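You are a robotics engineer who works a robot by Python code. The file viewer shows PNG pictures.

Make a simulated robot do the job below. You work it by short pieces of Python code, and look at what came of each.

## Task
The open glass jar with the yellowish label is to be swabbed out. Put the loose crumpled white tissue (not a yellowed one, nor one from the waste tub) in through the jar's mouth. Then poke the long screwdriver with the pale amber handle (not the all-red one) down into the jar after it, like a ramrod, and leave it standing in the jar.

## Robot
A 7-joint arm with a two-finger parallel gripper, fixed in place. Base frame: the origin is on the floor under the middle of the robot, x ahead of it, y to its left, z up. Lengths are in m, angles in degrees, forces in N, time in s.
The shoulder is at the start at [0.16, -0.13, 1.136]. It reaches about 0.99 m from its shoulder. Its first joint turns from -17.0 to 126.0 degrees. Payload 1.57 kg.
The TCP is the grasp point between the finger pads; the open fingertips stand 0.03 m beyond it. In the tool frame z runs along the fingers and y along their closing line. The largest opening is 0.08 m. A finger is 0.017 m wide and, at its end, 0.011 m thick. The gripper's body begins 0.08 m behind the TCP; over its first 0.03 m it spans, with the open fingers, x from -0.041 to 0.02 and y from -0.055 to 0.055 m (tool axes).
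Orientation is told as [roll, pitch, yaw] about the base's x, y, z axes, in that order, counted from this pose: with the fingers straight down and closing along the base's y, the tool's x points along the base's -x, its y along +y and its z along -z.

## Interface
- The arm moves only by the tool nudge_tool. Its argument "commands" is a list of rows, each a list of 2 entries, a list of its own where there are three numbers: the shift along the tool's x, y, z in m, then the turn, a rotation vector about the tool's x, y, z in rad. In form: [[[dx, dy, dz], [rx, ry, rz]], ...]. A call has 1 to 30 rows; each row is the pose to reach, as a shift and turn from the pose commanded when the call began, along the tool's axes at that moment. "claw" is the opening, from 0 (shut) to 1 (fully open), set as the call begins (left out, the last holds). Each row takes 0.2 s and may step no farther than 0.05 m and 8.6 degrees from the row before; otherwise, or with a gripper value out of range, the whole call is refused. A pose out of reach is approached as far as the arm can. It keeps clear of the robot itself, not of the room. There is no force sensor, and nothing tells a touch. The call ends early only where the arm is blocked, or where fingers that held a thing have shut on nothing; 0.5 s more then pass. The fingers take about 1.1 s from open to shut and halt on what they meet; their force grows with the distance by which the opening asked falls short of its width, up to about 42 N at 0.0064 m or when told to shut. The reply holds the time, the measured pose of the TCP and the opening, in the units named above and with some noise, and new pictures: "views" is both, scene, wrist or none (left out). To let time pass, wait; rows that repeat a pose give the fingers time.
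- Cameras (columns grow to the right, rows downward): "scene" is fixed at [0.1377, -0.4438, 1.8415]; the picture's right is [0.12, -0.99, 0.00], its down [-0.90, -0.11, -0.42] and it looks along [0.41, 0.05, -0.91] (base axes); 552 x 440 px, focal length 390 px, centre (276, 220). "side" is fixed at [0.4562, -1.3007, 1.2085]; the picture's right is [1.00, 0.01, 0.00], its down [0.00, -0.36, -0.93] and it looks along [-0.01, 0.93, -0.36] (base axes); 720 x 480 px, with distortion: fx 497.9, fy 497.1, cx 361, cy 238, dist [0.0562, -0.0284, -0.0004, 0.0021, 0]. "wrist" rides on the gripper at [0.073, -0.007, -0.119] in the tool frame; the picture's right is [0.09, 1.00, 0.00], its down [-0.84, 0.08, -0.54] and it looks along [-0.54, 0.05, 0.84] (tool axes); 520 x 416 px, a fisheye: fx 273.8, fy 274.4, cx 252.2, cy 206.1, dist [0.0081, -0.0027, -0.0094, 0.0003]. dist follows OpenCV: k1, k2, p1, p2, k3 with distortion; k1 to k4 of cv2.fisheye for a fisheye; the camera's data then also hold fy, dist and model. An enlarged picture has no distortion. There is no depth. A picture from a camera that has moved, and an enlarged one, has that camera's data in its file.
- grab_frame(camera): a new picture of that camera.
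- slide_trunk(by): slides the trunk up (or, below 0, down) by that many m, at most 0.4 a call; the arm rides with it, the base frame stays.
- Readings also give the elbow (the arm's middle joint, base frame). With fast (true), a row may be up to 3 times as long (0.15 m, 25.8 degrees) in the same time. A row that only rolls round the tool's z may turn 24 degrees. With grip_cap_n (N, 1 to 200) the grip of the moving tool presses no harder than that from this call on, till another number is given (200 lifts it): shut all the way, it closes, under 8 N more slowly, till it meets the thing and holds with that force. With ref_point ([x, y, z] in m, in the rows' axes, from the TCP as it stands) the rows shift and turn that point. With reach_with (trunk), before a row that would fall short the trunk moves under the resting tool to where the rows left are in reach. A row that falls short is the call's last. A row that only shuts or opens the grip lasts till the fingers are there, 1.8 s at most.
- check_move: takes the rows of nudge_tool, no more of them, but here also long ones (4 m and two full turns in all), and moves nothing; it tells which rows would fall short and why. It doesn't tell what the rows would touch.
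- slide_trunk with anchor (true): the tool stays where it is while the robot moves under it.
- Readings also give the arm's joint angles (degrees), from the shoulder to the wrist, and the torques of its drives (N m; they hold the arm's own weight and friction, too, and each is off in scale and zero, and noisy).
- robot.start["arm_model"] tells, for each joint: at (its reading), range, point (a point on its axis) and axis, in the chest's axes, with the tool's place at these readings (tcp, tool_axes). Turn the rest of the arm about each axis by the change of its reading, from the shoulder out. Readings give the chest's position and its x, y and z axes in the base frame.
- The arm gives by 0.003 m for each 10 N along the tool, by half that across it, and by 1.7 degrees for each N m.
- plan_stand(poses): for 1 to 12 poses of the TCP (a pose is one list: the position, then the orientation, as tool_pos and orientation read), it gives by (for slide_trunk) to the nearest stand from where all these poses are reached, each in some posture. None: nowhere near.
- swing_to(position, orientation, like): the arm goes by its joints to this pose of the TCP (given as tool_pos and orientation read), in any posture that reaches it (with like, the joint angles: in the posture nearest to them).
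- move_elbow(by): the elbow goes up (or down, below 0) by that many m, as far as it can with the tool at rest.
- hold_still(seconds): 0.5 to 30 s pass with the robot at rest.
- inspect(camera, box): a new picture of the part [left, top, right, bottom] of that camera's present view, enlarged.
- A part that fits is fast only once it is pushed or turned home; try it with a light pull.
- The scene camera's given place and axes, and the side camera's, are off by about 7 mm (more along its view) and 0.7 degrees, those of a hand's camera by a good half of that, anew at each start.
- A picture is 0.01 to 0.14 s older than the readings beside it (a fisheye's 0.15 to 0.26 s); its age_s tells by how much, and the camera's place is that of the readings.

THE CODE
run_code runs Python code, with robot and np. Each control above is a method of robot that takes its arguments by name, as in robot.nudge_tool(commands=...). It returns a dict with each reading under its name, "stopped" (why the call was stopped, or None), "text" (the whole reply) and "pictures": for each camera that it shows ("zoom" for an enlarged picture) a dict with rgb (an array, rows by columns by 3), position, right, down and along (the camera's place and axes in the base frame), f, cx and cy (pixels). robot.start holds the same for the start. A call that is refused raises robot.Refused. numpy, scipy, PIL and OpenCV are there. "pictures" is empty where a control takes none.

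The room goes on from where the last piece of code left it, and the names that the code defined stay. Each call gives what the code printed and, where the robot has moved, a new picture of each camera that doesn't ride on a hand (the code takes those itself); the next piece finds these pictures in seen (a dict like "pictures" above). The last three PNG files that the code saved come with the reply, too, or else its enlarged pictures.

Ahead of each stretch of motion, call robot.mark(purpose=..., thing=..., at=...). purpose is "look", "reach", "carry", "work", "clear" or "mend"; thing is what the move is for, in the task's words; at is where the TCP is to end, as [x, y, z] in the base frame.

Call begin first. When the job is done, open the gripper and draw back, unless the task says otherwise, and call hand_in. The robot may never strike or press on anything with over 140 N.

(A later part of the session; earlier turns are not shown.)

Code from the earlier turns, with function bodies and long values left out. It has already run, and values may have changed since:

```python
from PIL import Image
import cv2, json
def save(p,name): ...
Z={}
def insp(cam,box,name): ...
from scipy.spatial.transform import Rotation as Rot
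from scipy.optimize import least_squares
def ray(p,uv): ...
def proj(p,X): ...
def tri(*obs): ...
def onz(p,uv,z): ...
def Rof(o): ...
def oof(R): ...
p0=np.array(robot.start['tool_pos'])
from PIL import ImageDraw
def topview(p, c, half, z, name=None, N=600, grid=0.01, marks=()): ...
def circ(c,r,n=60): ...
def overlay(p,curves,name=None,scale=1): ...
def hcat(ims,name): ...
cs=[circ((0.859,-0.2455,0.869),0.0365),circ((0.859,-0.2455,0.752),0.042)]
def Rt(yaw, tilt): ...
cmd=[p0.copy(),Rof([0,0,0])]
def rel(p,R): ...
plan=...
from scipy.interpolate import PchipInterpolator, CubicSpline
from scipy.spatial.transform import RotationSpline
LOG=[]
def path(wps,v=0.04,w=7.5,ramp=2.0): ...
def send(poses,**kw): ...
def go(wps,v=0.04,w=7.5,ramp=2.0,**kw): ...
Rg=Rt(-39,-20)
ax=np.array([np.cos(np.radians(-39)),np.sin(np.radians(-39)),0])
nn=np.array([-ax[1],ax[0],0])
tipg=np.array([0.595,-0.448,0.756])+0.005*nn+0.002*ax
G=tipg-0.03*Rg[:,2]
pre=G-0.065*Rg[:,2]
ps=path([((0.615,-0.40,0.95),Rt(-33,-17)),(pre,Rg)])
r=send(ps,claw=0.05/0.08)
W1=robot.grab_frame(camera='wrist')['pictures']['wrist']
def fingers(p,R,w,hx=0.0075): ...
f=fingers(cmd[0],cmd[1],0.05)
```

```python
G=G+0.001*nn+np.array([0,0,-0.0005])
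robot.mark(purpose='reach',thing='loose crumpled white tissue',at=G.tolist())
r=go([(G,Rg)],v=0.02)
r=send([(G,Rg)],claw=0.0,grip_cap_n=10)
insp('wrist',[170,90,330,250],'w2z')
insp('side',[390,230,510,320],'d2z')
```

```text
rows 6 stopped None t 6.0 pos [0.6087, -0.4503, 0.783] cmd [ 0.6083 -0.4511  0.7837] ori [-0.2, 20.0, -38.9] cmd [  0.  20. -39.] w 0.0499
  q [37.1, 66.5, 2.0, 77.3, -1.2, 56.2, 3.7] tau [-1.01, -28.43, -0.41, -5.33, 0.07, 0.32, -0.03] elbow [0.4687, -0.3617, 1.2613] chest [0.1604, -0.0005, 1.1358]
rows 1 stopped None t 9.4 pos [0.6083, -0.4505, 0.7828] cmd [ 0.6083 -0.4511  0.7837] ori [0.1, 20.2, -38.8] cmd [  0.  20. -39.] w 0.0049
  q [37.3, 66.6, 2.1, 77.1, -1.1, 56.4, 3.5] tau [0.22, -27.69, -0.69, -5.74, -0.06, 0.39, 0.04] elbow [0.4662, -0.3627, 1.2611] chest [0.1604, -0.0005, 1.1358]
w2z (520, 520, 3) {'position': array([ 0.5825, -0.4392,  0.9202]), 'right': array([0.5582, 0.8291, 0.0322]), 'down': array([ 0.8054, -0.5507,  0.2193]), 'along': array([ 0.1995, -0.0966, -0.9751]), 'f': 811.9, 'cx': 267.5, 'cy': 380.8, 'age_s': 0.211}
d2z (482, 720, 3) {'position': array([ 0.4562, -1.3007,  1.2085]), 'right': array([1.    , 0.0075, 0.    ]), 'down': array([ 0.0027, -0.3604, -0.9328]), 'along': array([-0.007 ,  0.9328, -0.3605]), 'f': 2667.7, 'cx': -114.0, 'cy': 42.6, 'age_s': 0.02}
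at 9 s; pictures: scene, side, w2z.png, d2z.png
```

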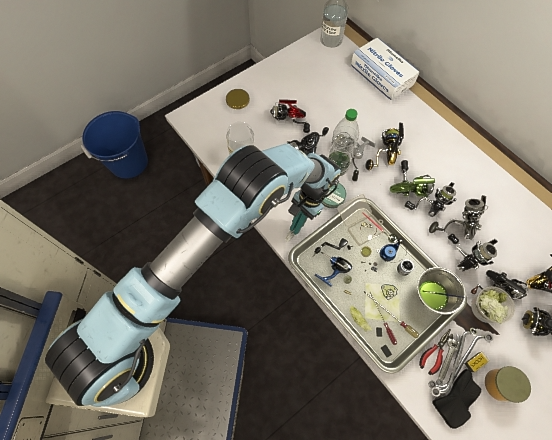

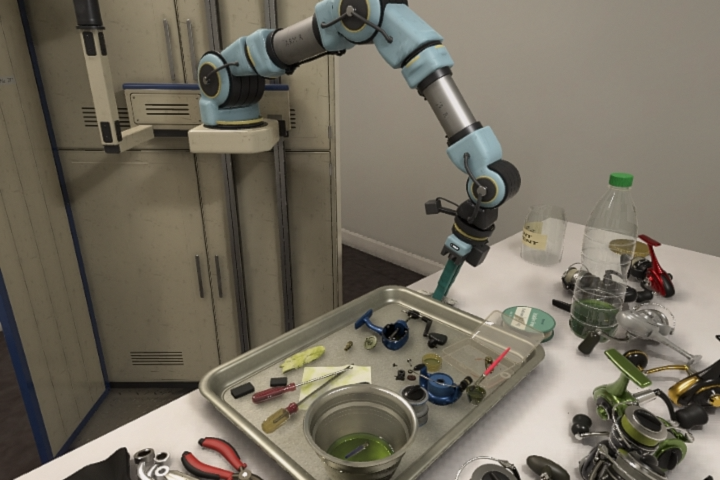

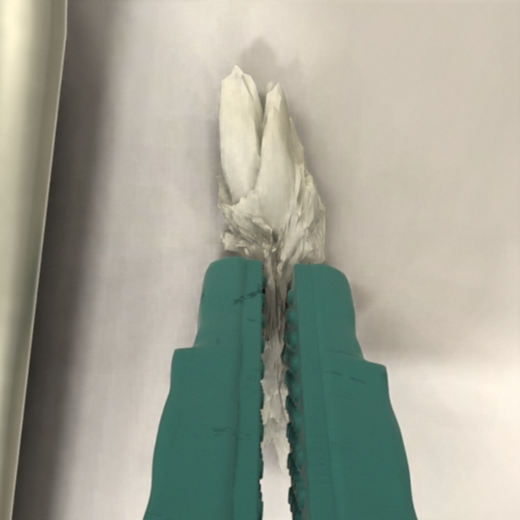

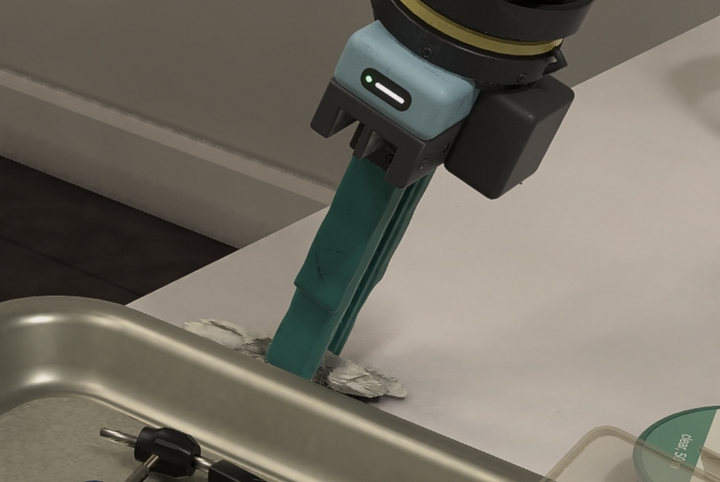

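```python
J=np.array([0.860,-0.2455,0.869])
Rj=Rt(-18,42)
def tcp_for_tip(t,R): return np.array(t)-0.03*R[:,2]
A=tcp_for_tip(J+np.array([0.008,-0.0025,0.062]),Rj)
ps=path([(G+np.array([0.006,0.004,0.06]),Rt(-38,-15)),((0.715,-0.335,0.945),Rt(-27,18)),(A,Rj)])
print(len(ps),robot.check_move(commands=[rel(*a) for a in ps])['text'])
robot.mark(purpose='carry',thing='loose crumpled white tissue',at=(A-[0,0,0.065]).tolist())
r=send(ps)
insp('wrist',[150,50,350,250],'w3z')
insp('side',[475,140,615,275],'d3z')
insp('scene',[190,90,290,170],'s3z')
```

```text
13 every row is in reach
rows 13 stopped None t 13.0 pos [0.8491, -0.2413, 0.9537] cmd [ 0.8489 -0.2418  0.9533] ori [0.2, -41.7, -18.0] cmd [  0. -42. -18.] w 0.0044
  q [-3.7, 46.2, -14.7, 99.9, -4.8, -5.9, 20.3] tau [-0.48, -25.04, -2.97, -6.2, 0.0, -0.49, -0.01] elbow [0.4768, -0.1204, 1.3887] chest [0.161, 0.0004, 1.1363]
w3z (520, 520, 3) {'position': array([ 0.7187, -0.2075,  0.9926]), 'right': array([ 0.2415,  0.9687, -0.059 ]), 'down': array([ 0.2739, -0.0098,  0.9617]), 'along': array([ 0.931 , -0.2484, -0.2676]), 'f': 601.9, 'cx': 266.2, 'cy': 411.8, 'age_s': 0.195}
d3z (482, 720, 3) {'position': array([ 0.4562, -1.3007,  1.2085]), 'right': array([1.    , 0.0075, 0.    ]), 'down': array([ 0.0027, -0.3604, -0.9328]), 'along': array([-0.007 ,  0.9328, -0.3605]), 'f': 1784.9, 'cx': -291.3, 'cy': 349.6, 'age_s': 0.037}
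s3z (440, 552, 3) {'position': array([ 0.1377, -0.4438,  1.8415]), 'right': array([ 0.1179, -0.993 ,  0.    ]), 'down': array([-0.9029, -0.1072, -0.4163]), 'along': array([ 0.4134,  0.0491, -0.9092]), 'f': 2147.6, 'cx': 474.0, 'cy': 715.0, 'age_s': 0.018}
at 13 s; pictures: scene, side, w3z.png, d3z.png, s3z.png
```

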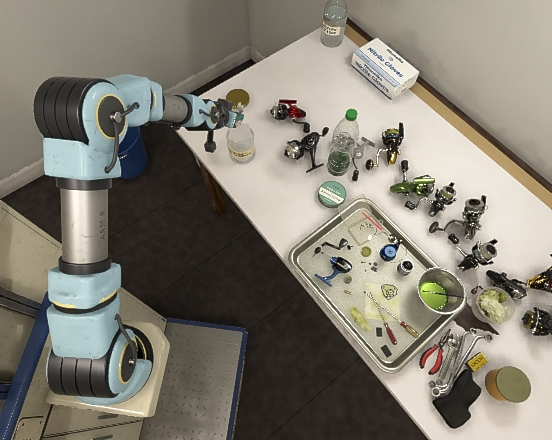

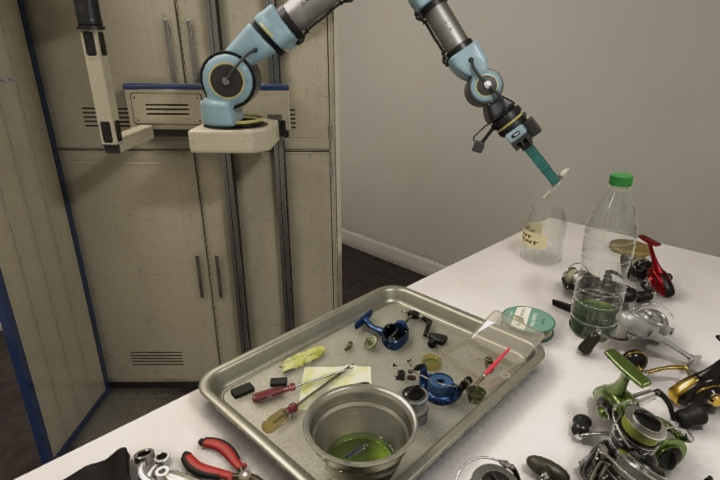

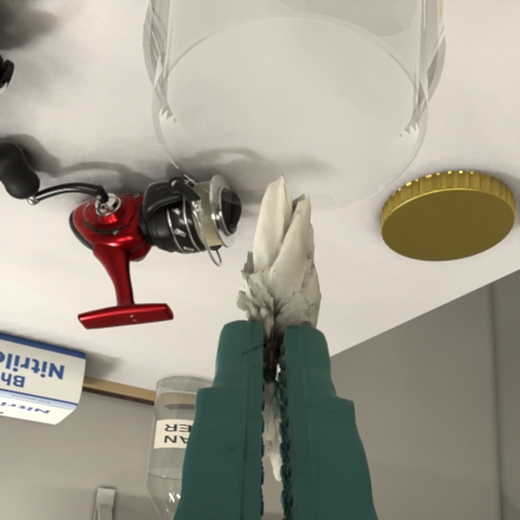

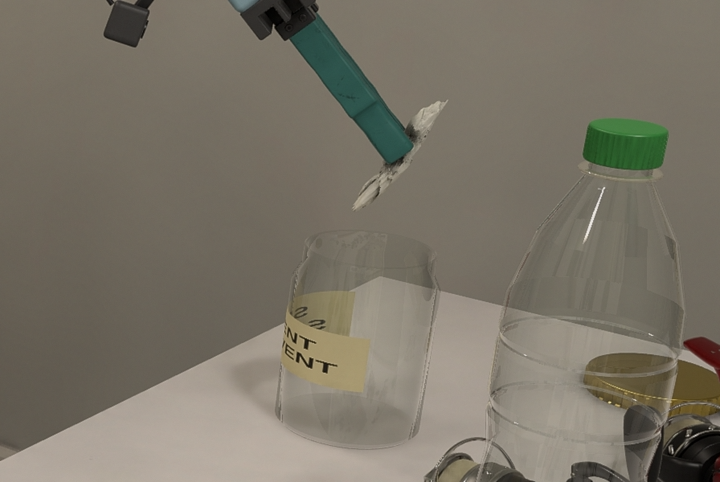

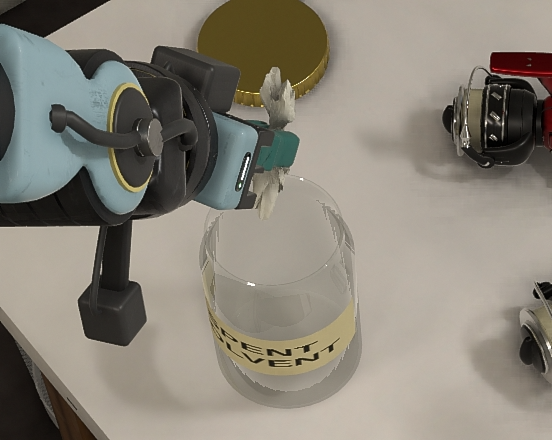

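```python
print('low end',tri((Z['s3z'],(264,219)),(Z['d3z'],(354,209)),(Z['w3z'],(281,176))))
print('top end',tri((Z['s3z'],(277,67)),(Z['d3z'],(445,100))))
rim={'w3z':[(153,105),(180,55),(230,25),(290,17),(350,27),(400,62),(427,120),(405,170),(350,203),(175,165)],
's_jar':[(167,160),(186,121),(245,101),(290,113),(319,160),(298,206),(245,226),(190,208)],
'd_jar':[(250,122),(280,107),(330,104),(400,117),(446,140),(420,160),(370,162),(300,153)]}
def res(x,names):
    return np.array([np.linalg.norm(onz(Z[n],uv,x[2])[:2]-x[:2])-x[3] for n in names for uv in rim[n]])
for names in (['w3z','s_jar','d_jar'],['s_jar','d_jar'],['w3z','d_jar'],['w3z','s_jar']):
    s=least_squares(res,[.86,-.245,.869,.037],args=(names,));print(names,s.x,np.abs(s.fun).max())
f=fingers(cmd[0],cmd[1],0.0045)
hcat([overlay(Z[n],f) for n in ('s3z','d3z','w3z')],'ov.png')
```

```text
low end (array([ 0.8468, -0.2429,  0.8936]), [0.0027, 0.0017, 0.0015])
top end (array([ 0.8895, -0.2507,  0.965 ]), [0.0025, 0.0025])
['w3z', 's_jar', 'd_jar'] [ 0.8605 -0.2445  0.8683  0.0384] 0.004000978116228751
['s_jar', 'd_jar'] [ 0.8598 -0.2452  0.8685  0.0385] 0.0038648716680061354
['w3z', 'd_jar'] [ 0.8595 -0.2438  0.8681  0.0383] 0.0031441218632161164
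['w3z', 's_jar'] [ 0.8641 -0.2449  0.8656  0.0389] 0.0017693442748629093
at 13 s; pictures: ov.png
```

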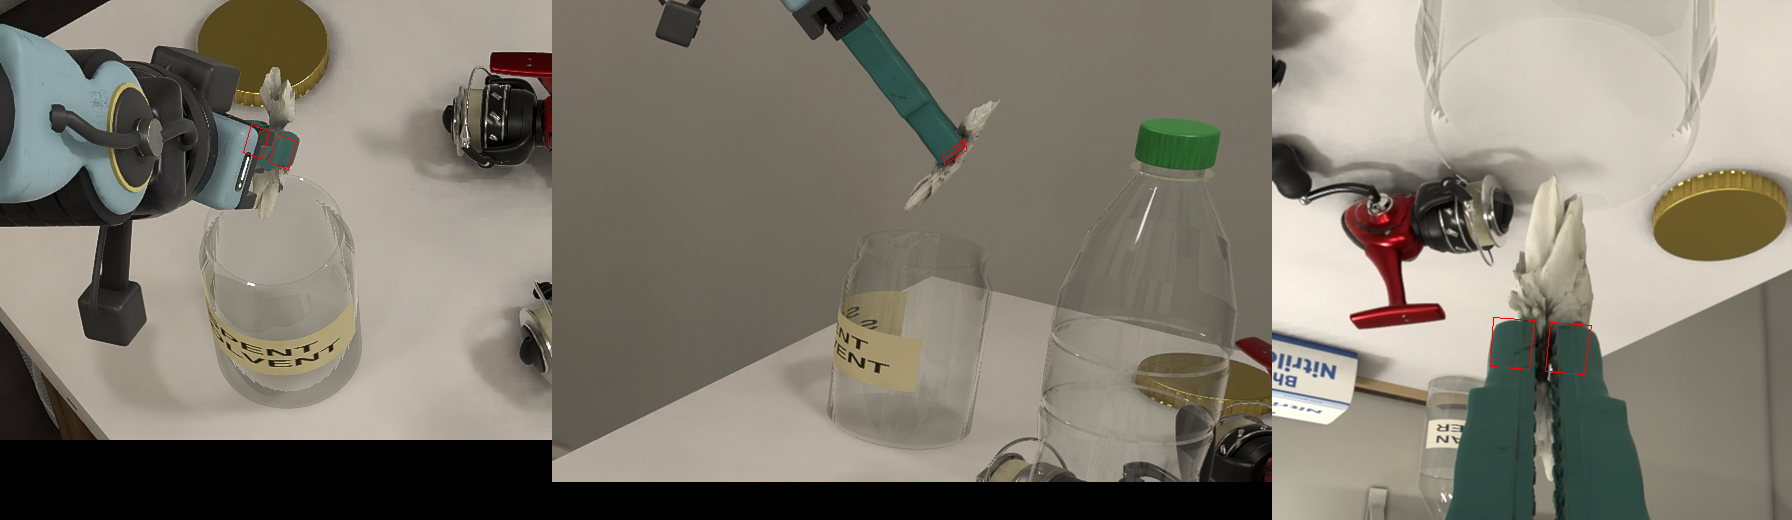

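```python
J=np.array([0.8605,-0.2440,0.868])
rad=np.array([np.cos(np.radians(-18)),np.sin(np.radians(-18)),0])
B=tcp_for_tip(J+0.003*rad+[0,0,-0.005],Rj)
robot.mark(purpose='carry',thing='loose crumpled white tissue',at=B.tolist())
r=go([(B,Rj)],v=0.02)
insp('side',[490,160,610,275],'d4a')
robot.mark(purpose='clear',thing='loose crumpled white tissue',at=B.tolist())
r=send([(B,Rj)],claw=0.034/0.08)
insp('wrist',[130,10,370,250],'w4z')
insp('side',[490,160,610,275],'d4z')
```

```text
rows 6 stopped None t 14.5 pos [0.8433, -0.2378, 0.8846] cmd [ 0.8443 -0.2387  0.8853] ori [0.1, -41.7, -18.0] cmd [  0. -42. -18.] w 0.0044
  q [-4.6, 53.6, -15.4, 99.8, -2.7, -12.8, 20.7] tau [-1.09, -26.06, -3.44, -5.81, 0.12, -0.52, -0.01] elbow [0.5071, -0.1107, 1.3451] chest [0.1611, 0.0004, 1.1363]
d4a (482, 720, 3) {'position': array([ 0.4562, -1.3007,  1.2085]), 'right': array([1.    , 0.0075, 0.    ]), 'down': array([ 0.0027, -0.3604, -0.9328]), 'along': array([-0.007 ,  0.9328, -0.3605]), 'f': 2096.0, 'cx': -426.0, 'cy': 326.9, 'age_s': 0.044}
rows 1 stopped None t 15.3 pos [0.843, -0.2378, 0.885] cmd [ 0.8443 -0.2387  0.8853] ori [0.1, -41.7, -18.0] cmd [  0. -42. -18.] w 0.0335
  q [-4.7, 53.5, -15.4, 99.9, -2.7, -12.8, 20.7] tau [-0.55, -25.62, -3.28, -5.72, 0.05, -0.45, 0.0] elbow [0.5071, -0.1107, 1.3451] chest [0.161, 0.0004, 1.1363]
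w4z (520, 520, 3) {'position': array([ 0.7135, -0.2038,  0.9243]), 'right': array([ 0.2414,  0.9685, -0.0599]), 'down': array([ 0.2728, -0.0084,  0.962 ]), 'along': array([ 0.9313, -0.2486, -0.2663]), 'f': 448.1, 'cx': 265.5, 'cy': 433.8, 'age_s': 0.207}
d4z (482, 720, 3) {'position': array([ 0.4562, -1.3007,  1.2085]), 'right': array([1.    , 0.0075, 0.    ]), 'down': array([ 0.0027, -0.3604, -0.9328]), 'along': array([-0.007 ,  0.9328, -0.3605]), 'f': 2096.0, 'cx': -426.0, 'cy': 326.9, 'age_s': 0.016}
at 16 s; pictures: scene, side, d4a.png, w4z.png, d4z.png
```

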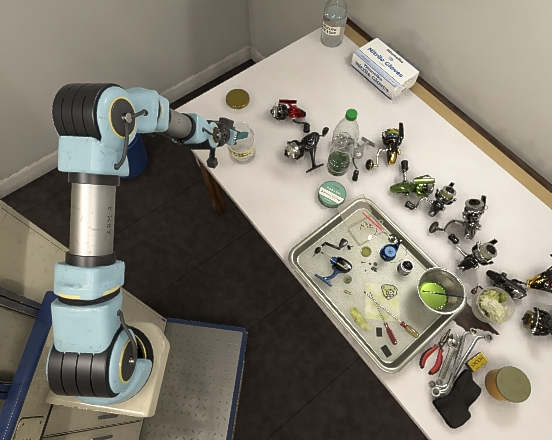

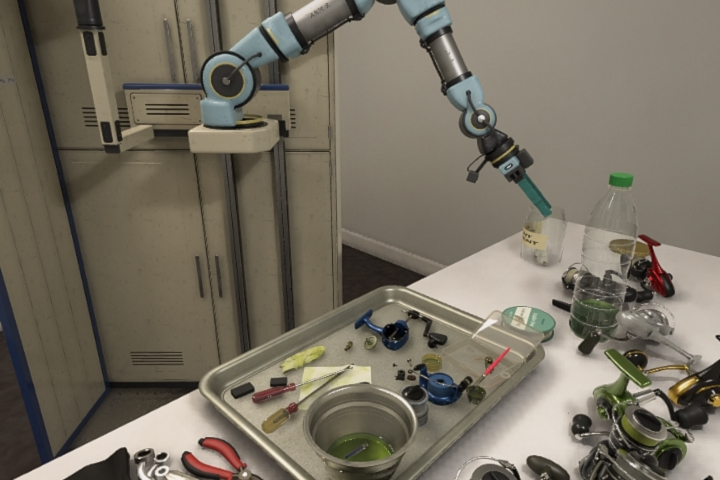

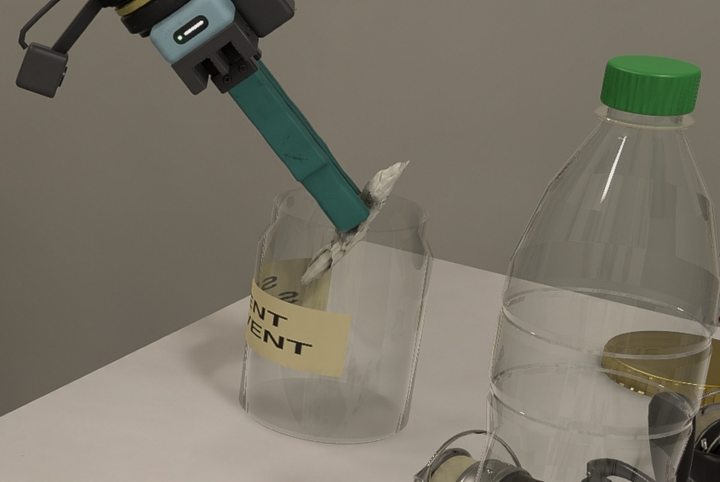

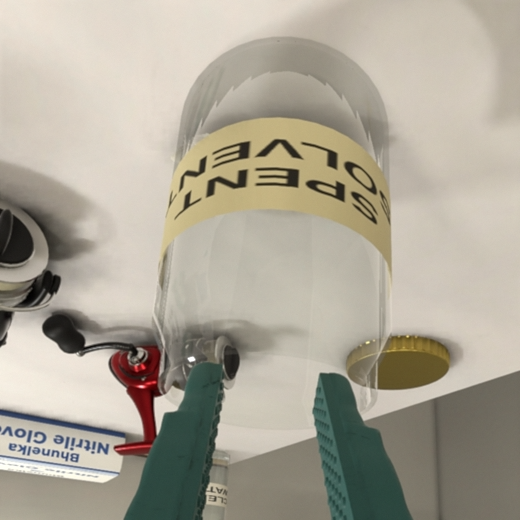

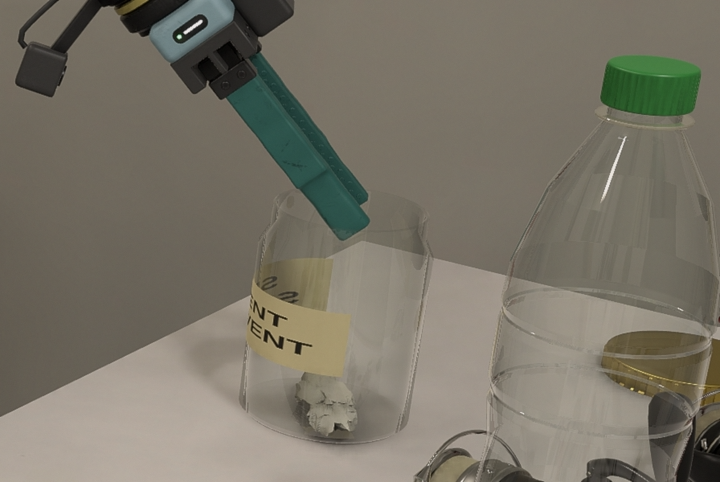

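```python
Rs_=Rt(-126.6,-15)
H=np.array([0.3455,-0.7885,0.7615])
Gs=H-0.0235*Rs_[:,2]
preS=Gs-0.06*Rs_[:,2]
ps=path([(B+np.array([-0.025,0.004,0.06]),Rt(-19,40)),((0.68,-0.40,0.99),Rt(-48,24)),((0.42,-0.70,0.945),Rt(-104,-6)),(preS,Rs_)])
print(Gs,preS,len(ps),robot.check_move(commands=[rel(*a) for a in ps+[(Gs,Rs_),(Gs+np.array([-0.033,-0.045,0.04]),Rt(-126.6,-2))]])['text'])
robot.mark(purpose='reach',thing='long screwdriver with the pale amber handle',at=Gs.tolist())
r=send(ps)
W5=robot.grab_frame(camera='wrist')['pictures']['wrist']
insp('wrist',[150,10,350,210],'w5z')
insp('side',[220,310,400,445],'d5z')
insp('scene',[200,105,290,177],'s5jar')
```

```text
[ 0.3419 -0.7934  0.7842] [ 0.3326 -0.8059  0.8422] 24 every row is in reach
rows 24 stopped None t 21.4 pos [0.3346, -0.8067, 0.8431] cmd [ 0.3326 -0.8059  0.8422] ori [-0.2, 14.9, -126.5] cmd [   0.    15.  -126.6] w 0.0335
  q [73.4, 77.3, -17.3, 41.0, 28.7, 75.3, 37.0] tau [-0.64, -31.37, -2.67, -7.19, 0.19, 0.26, 0.0] elbow [0.259, -0.5161, 1.1865] chest [0.1607, -0.0009, 1.1349]
w5z (520, 520, 3) {'position': array([ 0.3528, -0.771 ,  0.9783]), 'right': array([ 0.8544, -0.5193,  0.0204]), 'down': array([-0.4995, -0.8098,  0.3077]), 'along': array([-0.1433, -0.2732, -0.9512]), 'f': 553.2, 'cx': 266.2, 'cy': 510.8, 'age_s': 0.202}
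d5z (482, 720, 3) {'position': array([ 0.4562, -1.3007,  1.2085]), 'right': array([1.    , 0.0075, 0.    ]), 'down': array([ 0.0027, -0.3604, -0.9328]), 'along': array([-0.007 ,  0.9328, -0.3605]), 'f': 1794.5, 'cx': 543.1, 'cy': -259.2, 'age_s': 0.044}
s5jar (440, 552, 3) {'position': array([ 0.1377, -0.4438,  1.8415]), 'right': array([ 0.1179, -0.993 ,  0.    ]), 'down': array([-0.9029, -0.1072, -0.4163]), 'along': array([ 0.4134,  0.0491, -0.9092]), 'f': 2386.3, 'cx': 465.4, 'cy': 702.8, 'age_s': 0.025}
at 21 s; pictures: scene, side, w5z.png, d5z.png, s5jar.png
```

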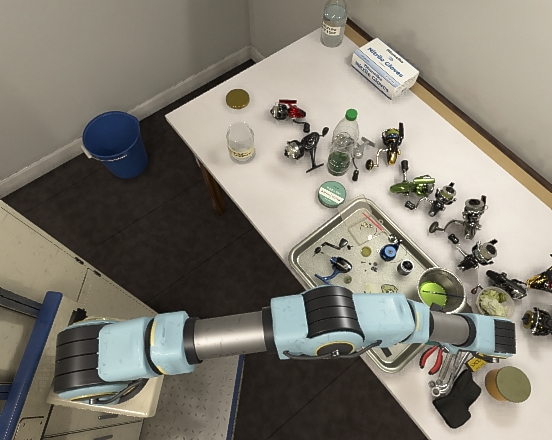

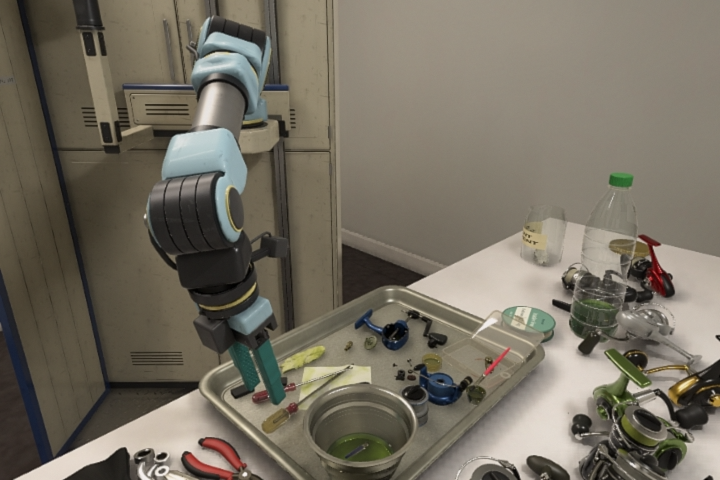

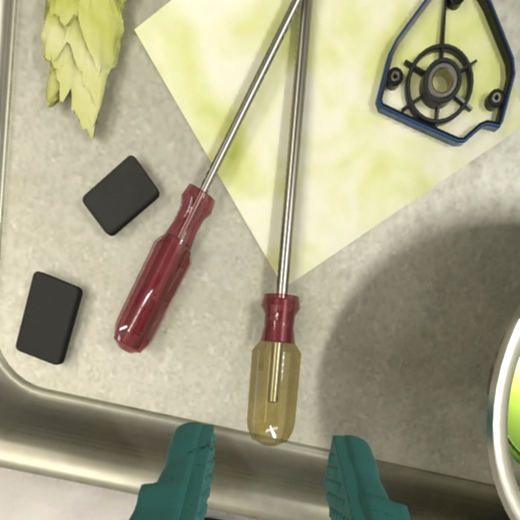

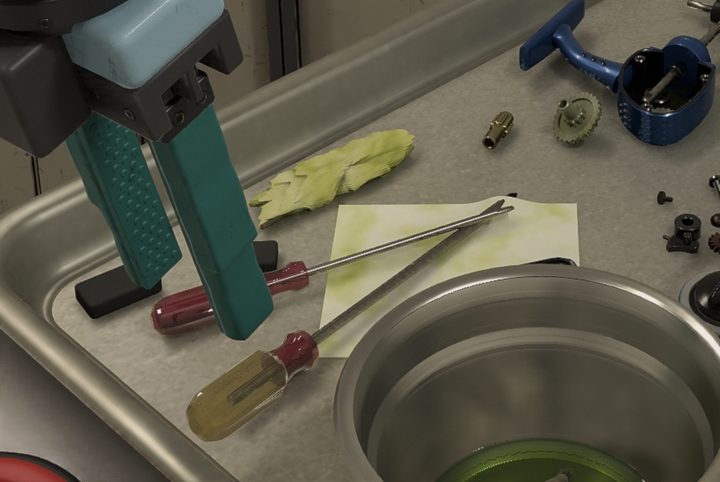

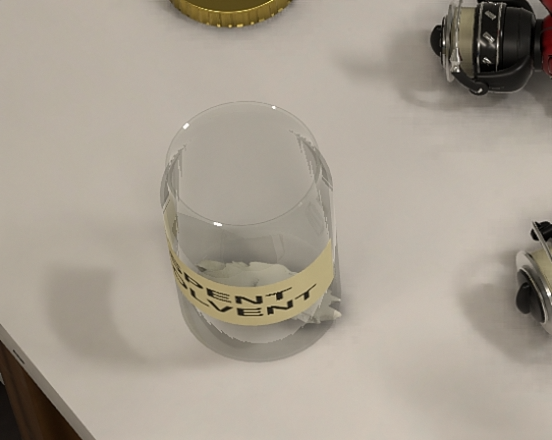

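```python
print('collar',tri((Z['w5z'],(282,294)),(Z['d5z'],(313,340))),tri((Z['w5z'],(282,294)),(Z['s_scr'],(333,264))))
print('inner end',tri((Z['w5z'],(273,402)),(Z['d5z'],(231,400))),tri((Z['s_scr'],(391,312)),(Z['d5z'],(231,400))))
print('paper',tri((Z['w5z'],(135,31)),(Z['d5z'],(339,205))))
for n in (onz(Z['w5z'],(250,385),.761),onz(Z['w5z'],(299,389),.761),onz(Z['w5z'],(274.5,387),.761),onz(Z['w5z'],(270,445),.761),onz(Z['w5z'],(303,40),.755)): print(n)
pm=np.array(r['tool_pos'])
f=fingers(pm,cmd[1],0.0335)+fingers(Gs+pm-cmd[0],Rs_,0.0335)
hcat([overlay(Z[n],f) for n in ('d5z','w5z')],'ov.png')
save(W5,'w5.png')
```

```text
collar (array([ 0.3678, -0.7652,  0.7652]), [0.0003, 0.0003]) (array([ 0.3689, -0.7649,  0.7426]), [0.0009, 0.0009])
inner end (array([ 0.3441, -0.7966,  0.7651]), [0.0014, 0.0014]) (array([ 0.342 , -0.7909,  0.7601]), [0.0005, 0.0005])
paper (array([ 0.3674, -0.6718,  0.7577]), [0.0012, 0.0012])
[ 0.3412 -0.7867  0.761 ]
[ 0.3565 -0.7978  0.761 ]
[ 0.3488 -0.7923  0.761 ]
[ 0.3356 -0.8107  0.761 ]
[ 0.4152 -0.7007  0.755 ]
at 21 s; pictures: ov.png, w5.png
```

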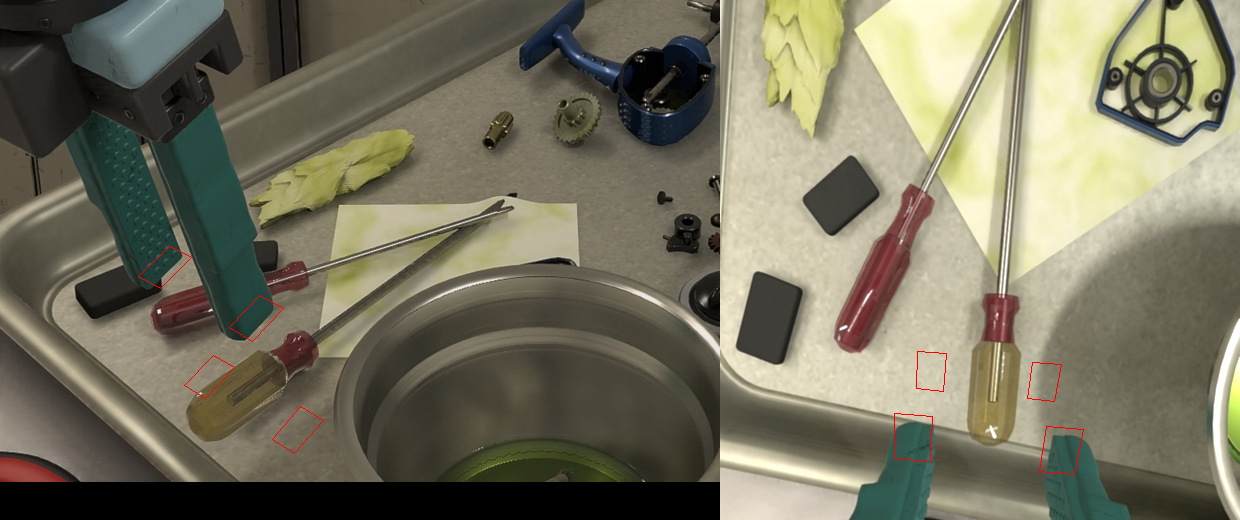

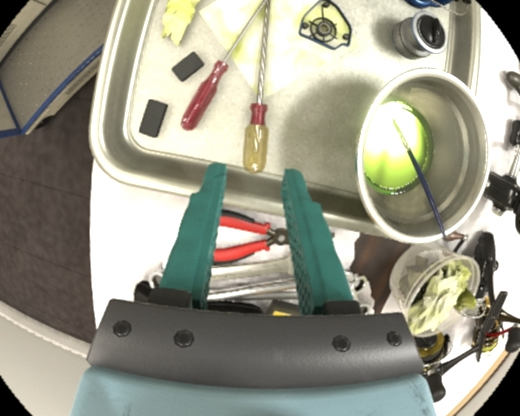

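```python
Gs=Gs+0.0015*Rs_[:,1]+np.array([0,0,0.001])
robot.mark(purpose='reach',thing='long screwdriver with the pale amber handle',at=Gs.tolist())
r=go([(Gs,Rs_)],v=0.02)
insp('side',[235,345,375,445],'d6a')
r=send([(Gs,Rs_)],claw=0.0,grip_cap_n=200)
insp('wrist',[150,0,360,210],'w6z')
insp('side',[235,345,375,445],'d6z')
```

```text
rows 5 stopped None t 23.4 pos [0.3441, -0.7939, 0.7836] cmd [ 0.3431 -0.7943  0.7852] ori [-0.3, 14.9, -126.5] cmd [   0.    15.  -126.6] w 0.0335
  q [72.6, 81.3, -16.3, 42.0, 29.2, 70.2, 36.7] tau [-0.26, -31.6, -2.5, -6.95, 0.26, 0.22, -0.04] elbow [0.2688, -0.5198, 1.1591] chest [0.1607, -0.0009, 1.1349]
d6a (482, 720, 3) {'position': array([ 0.4562, -1.3007,  1.2085]), 'right': array([1.    , 0.0075, 0.    ]), 'down': array([ 0.0027, -0.3604, -0.9328]), 'along': array([-0.007 ,  0.9328, -0.3605]), 'f': 2426.8, 'cx': 632.0, 'cy': -520.3, 'age_s': 0.02}
rows 1 stopped None t 24.2 pos [0.3424, -0.795, 0.7847] cmd [ 0.3431 -0.7943  0.7852] ori [-0.3, 15.0, -126.5] cmd [   0.    15.  -126.6] w 0.0166
  q [72.7, 81.5, -16.3, 41.6, 29.2, 70.5, 36.8] tau [-0.78, -31.18, -2.58, -6.92, 0.16, 0.31, -0.05] elbow [0.2695, -0.5174, 1.1571] chest [0.1607, -0.0008, 1.1349]
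w6z (520, 520, 3) {'position': array([ 0.3627, -0.7586,  0.9192]), 'right': array([ 0.8548, -0.5187,  0.0201]), 'down': array([-0.4987, -0.81  ,  0.3084]), 'along': array([-0.1437, -0.2737, -0.951 ]), 'f': 509.8, 'cx': 251.8, 'cy': 511.4, 'age_s': 0.215}
d6z (482, 720, 3) {'position': array([ 0.4562, -1.3007,  1.2085]), 'right': array([1.    , 0.0075, 0.    ]), 'down': array([ 0.0027, -0.3604, -0.9328]), 'along': array([-0.007 ,  0.9328, -0.3605]), 'f': 2426.8, 'cx': 632.0, 'cy': -520.3, 'age_s': 0.024}
at 24 s; pictures: scene, side, d6a.png, w6z.png, d6z.png
```

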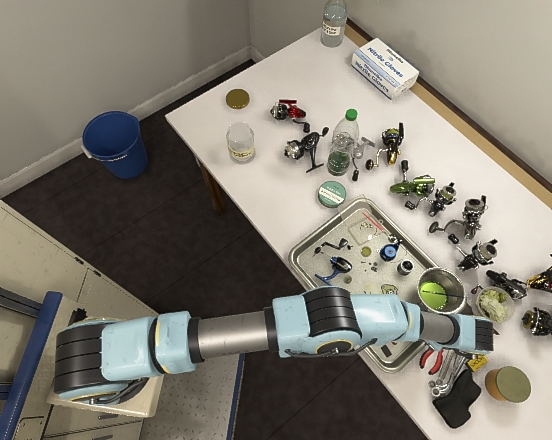

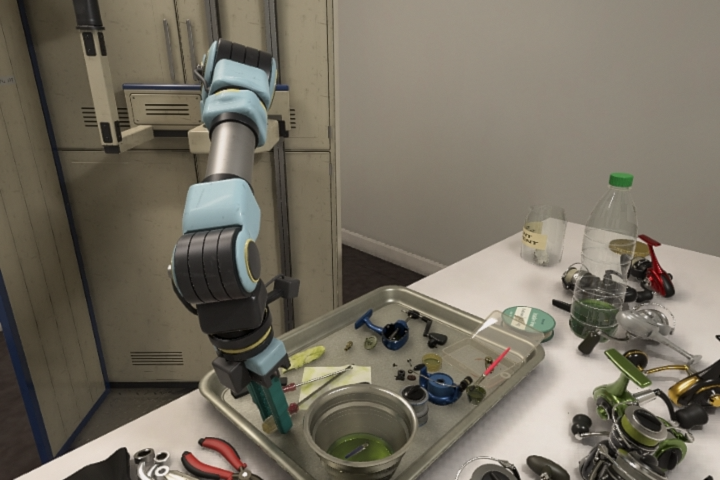

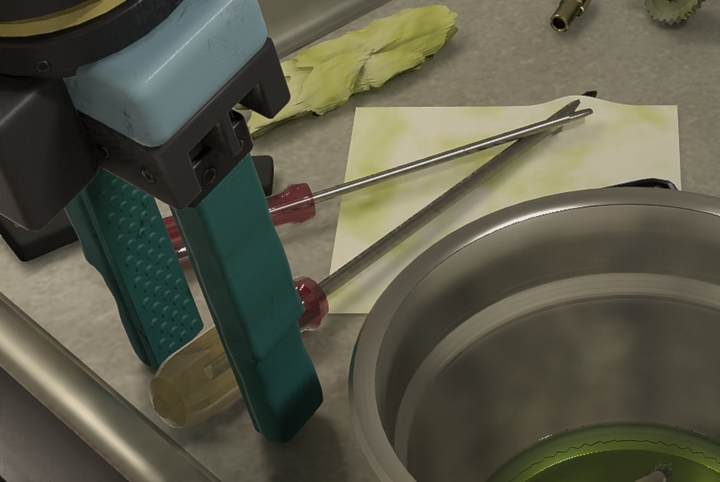

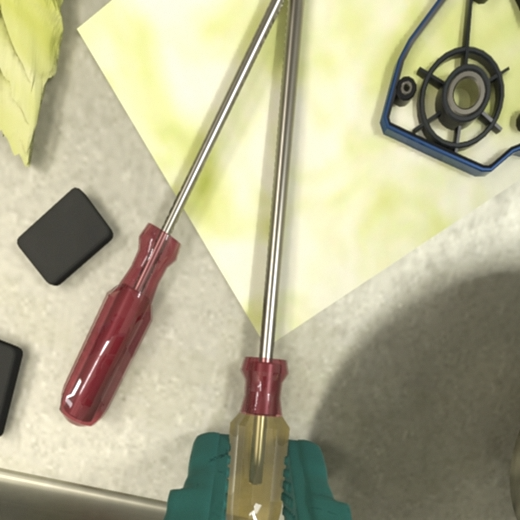

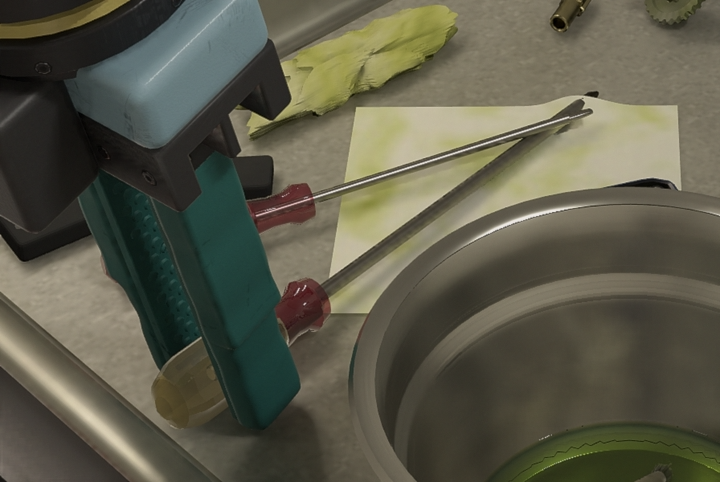

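```python
T0=np.array([0.4425,-0.659,0.7555])
tipT=Rs_.T@(T0-Gs); print('tip in tool',tipT)
back=np.array([np.cos(np.radians(-126.6)),np.sin(np.radians(-126.6)),0])
def bytip(t,R): return (np.array(t)-R@tipT,R)
w=[bytip(T0+s*back+[0,0,h],Rt(-126.6,-15+a)) for a,s,h in ((5,0.0,0.0015),(10,0.005,0.002),(13.5,0.028,0.002),(15.5,0.056,0.002))]
ps=path(w,v=0.014,w=4)
print(len(ps),robot.check_move(commands=[rel(*a) for a in ps])['text'])
print(np.array([p+R@tipT for p,R in ps]))
robot.mark(purpose='carry',thing='long screwdriver with the pale amber handle',at=w[-1][0].tolist())
r=send(ps)
insp('side',[215,335,375,445],'d7z')
W7=robot.grab_frame(camera='wrist')['pictures']['wrist'];save(W7,'w7.png')
```

```text
tip in tool [ 0.1545 -0.0008  0.0721]
8 every row is in reach
[[ 0.4428 -0.6586  0.7559]
 [ 0.4429 -0.6585  0.7569]
 [ 0.4409 -0.6612  0.7575]
 [ 0.4359 -0.6679  0.7572]
 [ 0.4269 -0.68    0.7575]
 [ 0.418  -0.6919  0.7579]
 [ 0.4114 -0.7009  0.7578]
 [ 0.4091 -0.704   0.7575]]
rows 8 stopped None t 26.2 pos [0.3171, -0.8278, 0.831] cmd [ 0.3181 -0.828   0.831 ] ori [0.0, -0.4, -126.6] cmd [   0.    -0.5 -126.6] w 0.0166
  q [68.1, 73.7, -22.4, 51.9, 25.2, 58.0, 38.1] tau [-0.88, -31.39, -3.55, -6.96, 0.06, 0.1, 0.0] elbow [0.2934, -0.5037, 1.2135] chest [0.1607, -0.0008, 1.1349]
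d7z (482, 720, 3) {'position': array([ 0.4562, -1.3007,  1.2085]), 'right': array([1.    , 0.0075, 0.    ]), 'down': array([ 0.0027, -0.3604, -0.9328]), 'along': array([-0.007 ,  0.9328, -0.3605]), 'f': 2204.4, 'cx': 650.9, 'cy': -428.1, 'age_s': 0.034}
at 26 s; pictures: scene, side, d7z.png, w7.png
```

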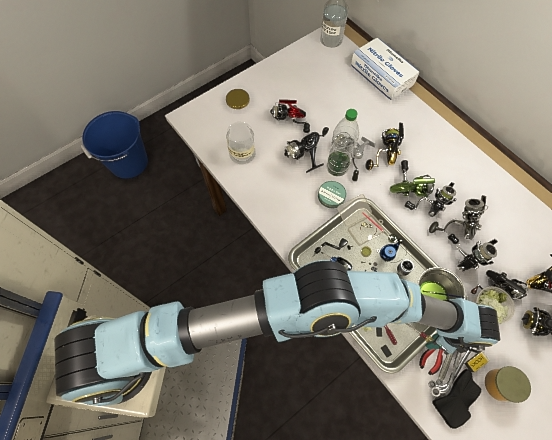

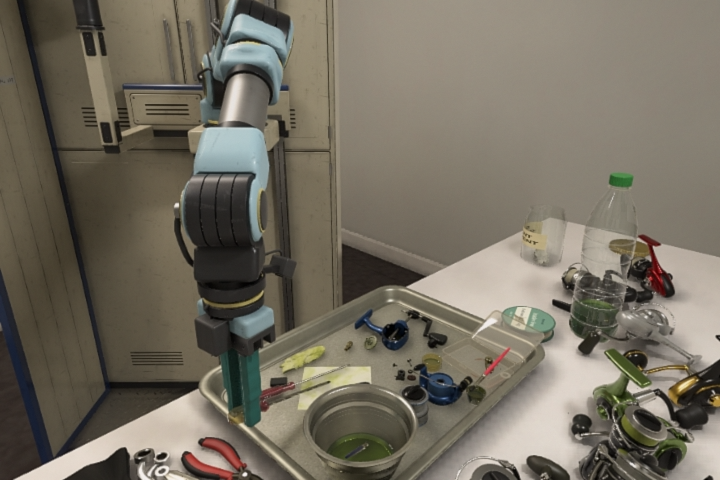

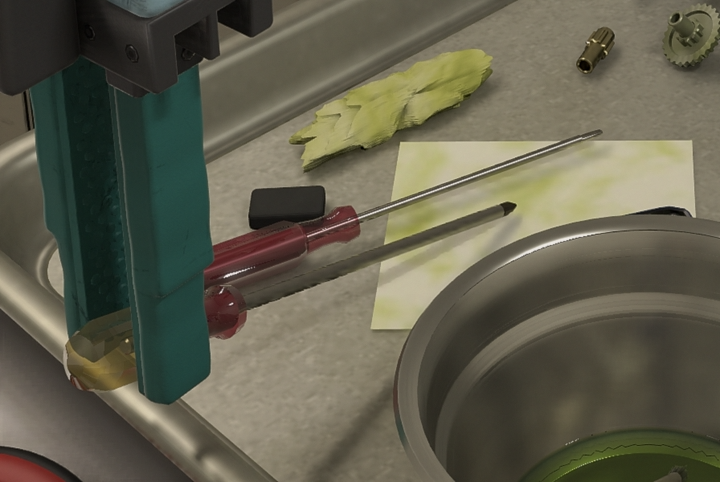

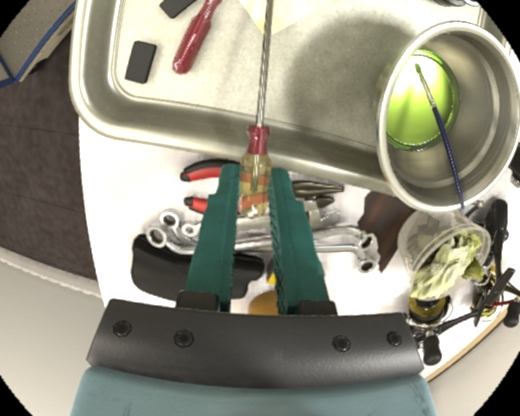

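```python
print('tissue near end',tri((Z['s5jar'],(337,308)),(Z['d4z'],(338,425))))
for z in (0.76,0.77,0.78): print(onz(Z['s5jar'],(205,270),z),onz(Z['s5jar'],(262,263),z),onz(Z['d4z'],(322,378),z))
Rv=Rt(-18,73)
above=bytip(J+np.array([0.001,0,0.03]),Rv)
w=[((0.325,-0.815,0.915),Rt(-124,4)),((0.44,-0.66,1.01),Rt(-92,16)),((0.67,-0.39,1.07),Rt(-42,48)),above]
ps=path(w)
print(len(ps),robot.check_move(commands=[rel(*a) for a in ps+[bytip((0.861,-0.244,0.76),Rv),bytip((0.861,-0.244,0.76),Rt(-18,55))]])['text'])
print(np.array([p+R@tipT for p,R in ps]))
```

```text
tissue near end (array([ 0.8504, -0.2896,  0.764 ]), [0.0007, 0.0007])
[ 0.8697 -0.2143  0.76  ] [ 0.8779 -0.2444  0.76  ] [ 0.8657 -0.2162  0.76  ]
[ 0.863  -0.2164  0.77  ] [ 0.871  -0.2462  0.77  ] [ 0.8566 -0.2404  0.77  ]
[ 0.8562 -0.2186  0.78  ] [ 0.8642 -0.2481  0.78  ] [ 0.8475 -0.2646  0.78  ]
25 every row is in reach
[[ 0.4084 -0.7038  0.7663]
 [ 0.4077 -0.7014  0.7926]
 [ 0.4079 -0.6936  0.8262]
 [ 0.4092 -0.6727  0.8519]
 [ 0.4153 -0.6429  0.8681]
 [ 0.4226 -0.6121  0.8793]
 [ 0.4302 -0.582   0.8878]
 [ 0.4377 -0.5535  0.8941]
 [ 0.4446 -0.528   0.8986]
 [ 0.453  -0.5054  0.9022]
 [ 0.4643 -0.4844  0.9054]
 [ 0.4787 -0.465   0.9081]
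 [ 0.496  -0.4466  0.9101]
 [ 0.5164 -0.4289  0.9115]
 [ 0.5399 -0.4117  0.912 ]
 [ 0.5663 -0.3945  0.9116]
 [ 0.5957 -0.3772  0.9101]
 [ 0.628  -0.3597  0.9074]
 [ 0.663  -0.3416  0.9041]
 [ 0.7002 -0.3229  0.9016]
 [ 0.7391 -0.3037  0.8997]
 [ 0.7792 -0.2841  0.8986]
 [ 0.8202 -0.2641  0.8981]
 [ 0.8511 -0.249   0.898 ]
 [ 0.8615 -0.244   0.898 ]]
at 26 s; pictures: scene, side
```

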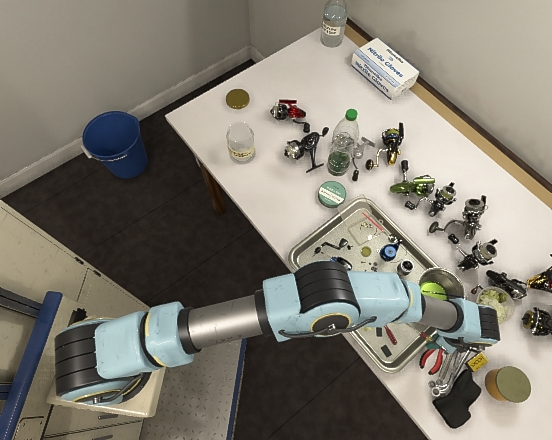

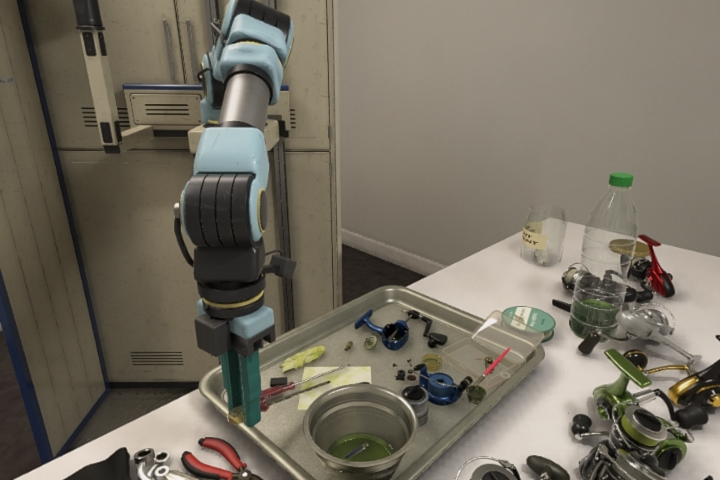

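```python
robot.mark(purpose='carry',thing='long screwdriver with the pale amber handle',at=above[0].tolist())
r=send(ps)
insp('side',[470,90,630,275],'d8z')
insp('scene',[200,105,290,177],'s8jar')
insp('side',[490,180,610,275],'d8jar')
```

```text
rows 25 stopped None t 32.3 pos [0.8389, -0.2362, 1.0654] cmd [ 0.8391 -0.2358  1.0668] ori [0.4, -73.0, -18.3] cmd [  0. -73. -18.] w 0.0166
  q [-2.8, 37.9, -9.5, 115.1, 15.4, -45.1, -1.3] tau [-0.01, -22.57, -2.12, -6.33, -0.14, -0.76, -0.01] elbow [0.4388, -0.122, 1.43] chest [0.1608, 0.0008, 1.1355]
d8z (482, 720, 3) {'position': array([ 0.4562, -1.3007,  1.2085]), 'right': array([1.    , 0.0075, 0.    ]), 'down': array([ 0.0027, -0.3604, -0.9328]), 'along': array([-0.007 ,  0.9328, -0.3605]), 'f': 1305.2, 'cx': -128.3, 'cy': 385.2, 'age_s': 0.029}
s8jar (440, 552, 3) {'position': array([ 0.1377, -0.4438,  1.8415]), 'right': array([ 0.1179, -0.993 ,  0.    ]), 'down': array([-0.9029, -0.1072, -0.4163]), 'along': array([ 0.4134,  0.0491, -0.9092]), 'f': 2386.3, 'cx': 465.4, 'cy': 702.8, 'age_s': 0.043}
d8jar (482, 720, 3) {'position': array([ 0.4562, -1.3007,  1.2085]), 'right': array([1.    , 0.0075, 0.    ]), 'down': array([ 0.0027, -0.3604, -0.9328]), 'along': array([-0.007 ,  0.9328, -0.3605]), 'f': 2536.2, 'cx': -591.4, 'cy': 294.2, 'age_s': 0.029}
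at 32 s; pictures: scene, side, d8z.png, s8jar.png, d8jar.png
```

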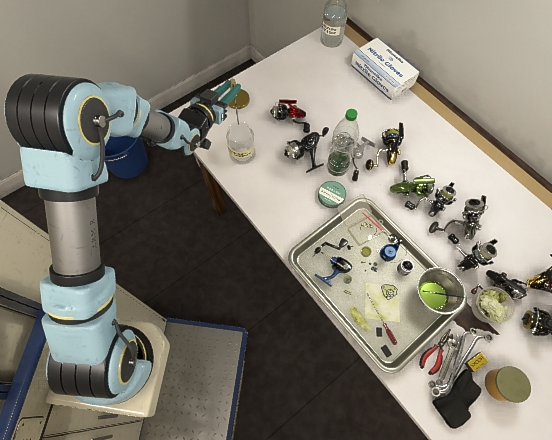

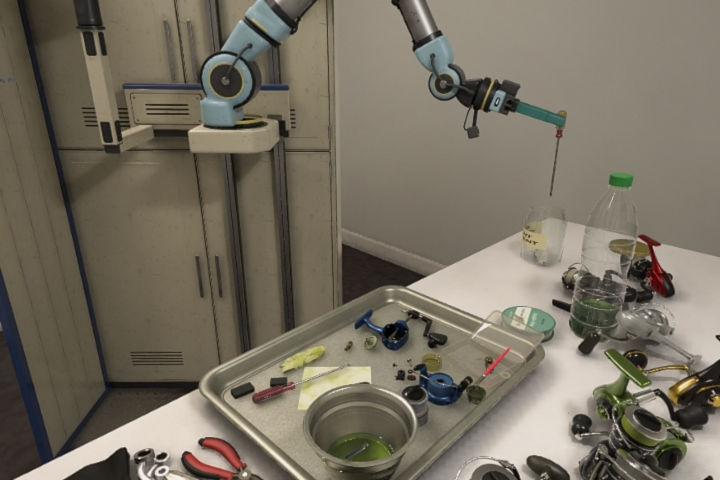

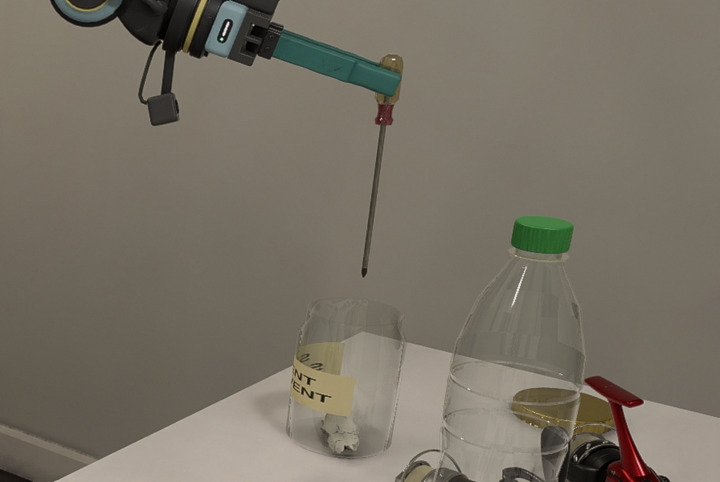

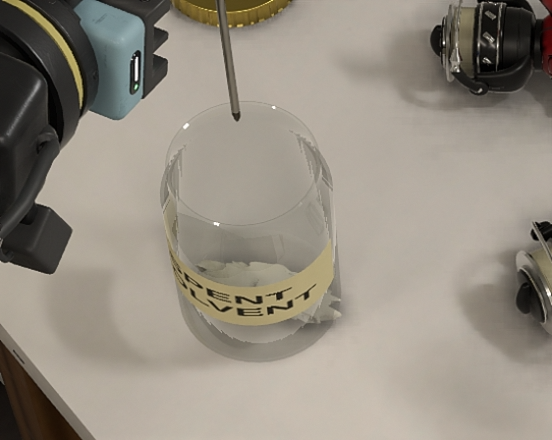

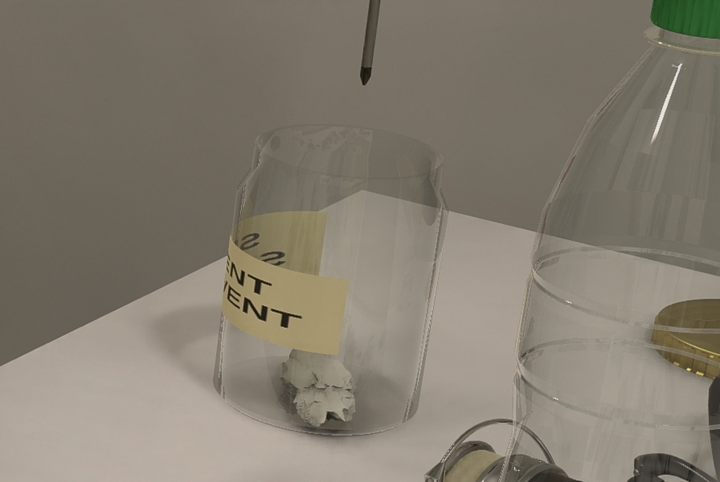

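```python
Tm,e=tri((Z['s8jar'],(237,121)),(Z['d8jar'],(364,86)));print(Tm,e,cmd[0]+cmd[1]@tipT)
cs=[np.array([[0.859,-0.247,z]]) for z in (0.756,0.766,0.776)]+[circ((0.8598,-0.245,0.751),0.043)]
hcat([overlay(Z['s8jar'],cs),overlay(Z['d8jar'],cs)],'ov.png')
insp('side',[515,235,570,272],'d8bot')
```

```text
[ 0.8617 -0.2451  0.8989] [0.0017, 0.0017] [ 0.8615 -0.244   0.898 ]
d8bot (482, 720, 3) {'position': array([ 0.4562, -1.3007,  1.2085]), 'right': array([1.    , 0.0075, 0.    ]), 'down': array([ 0.0027, -0.3604, -0.9328]), 'along': array([-0.007 ,  0.9328, -0.3605]), 'f': 6512.1, 'cx': -1991.3, 'cy': 38.9, 'age_s': 0.029}
at 32 s; pictures: ov.png, d8bot.png
```

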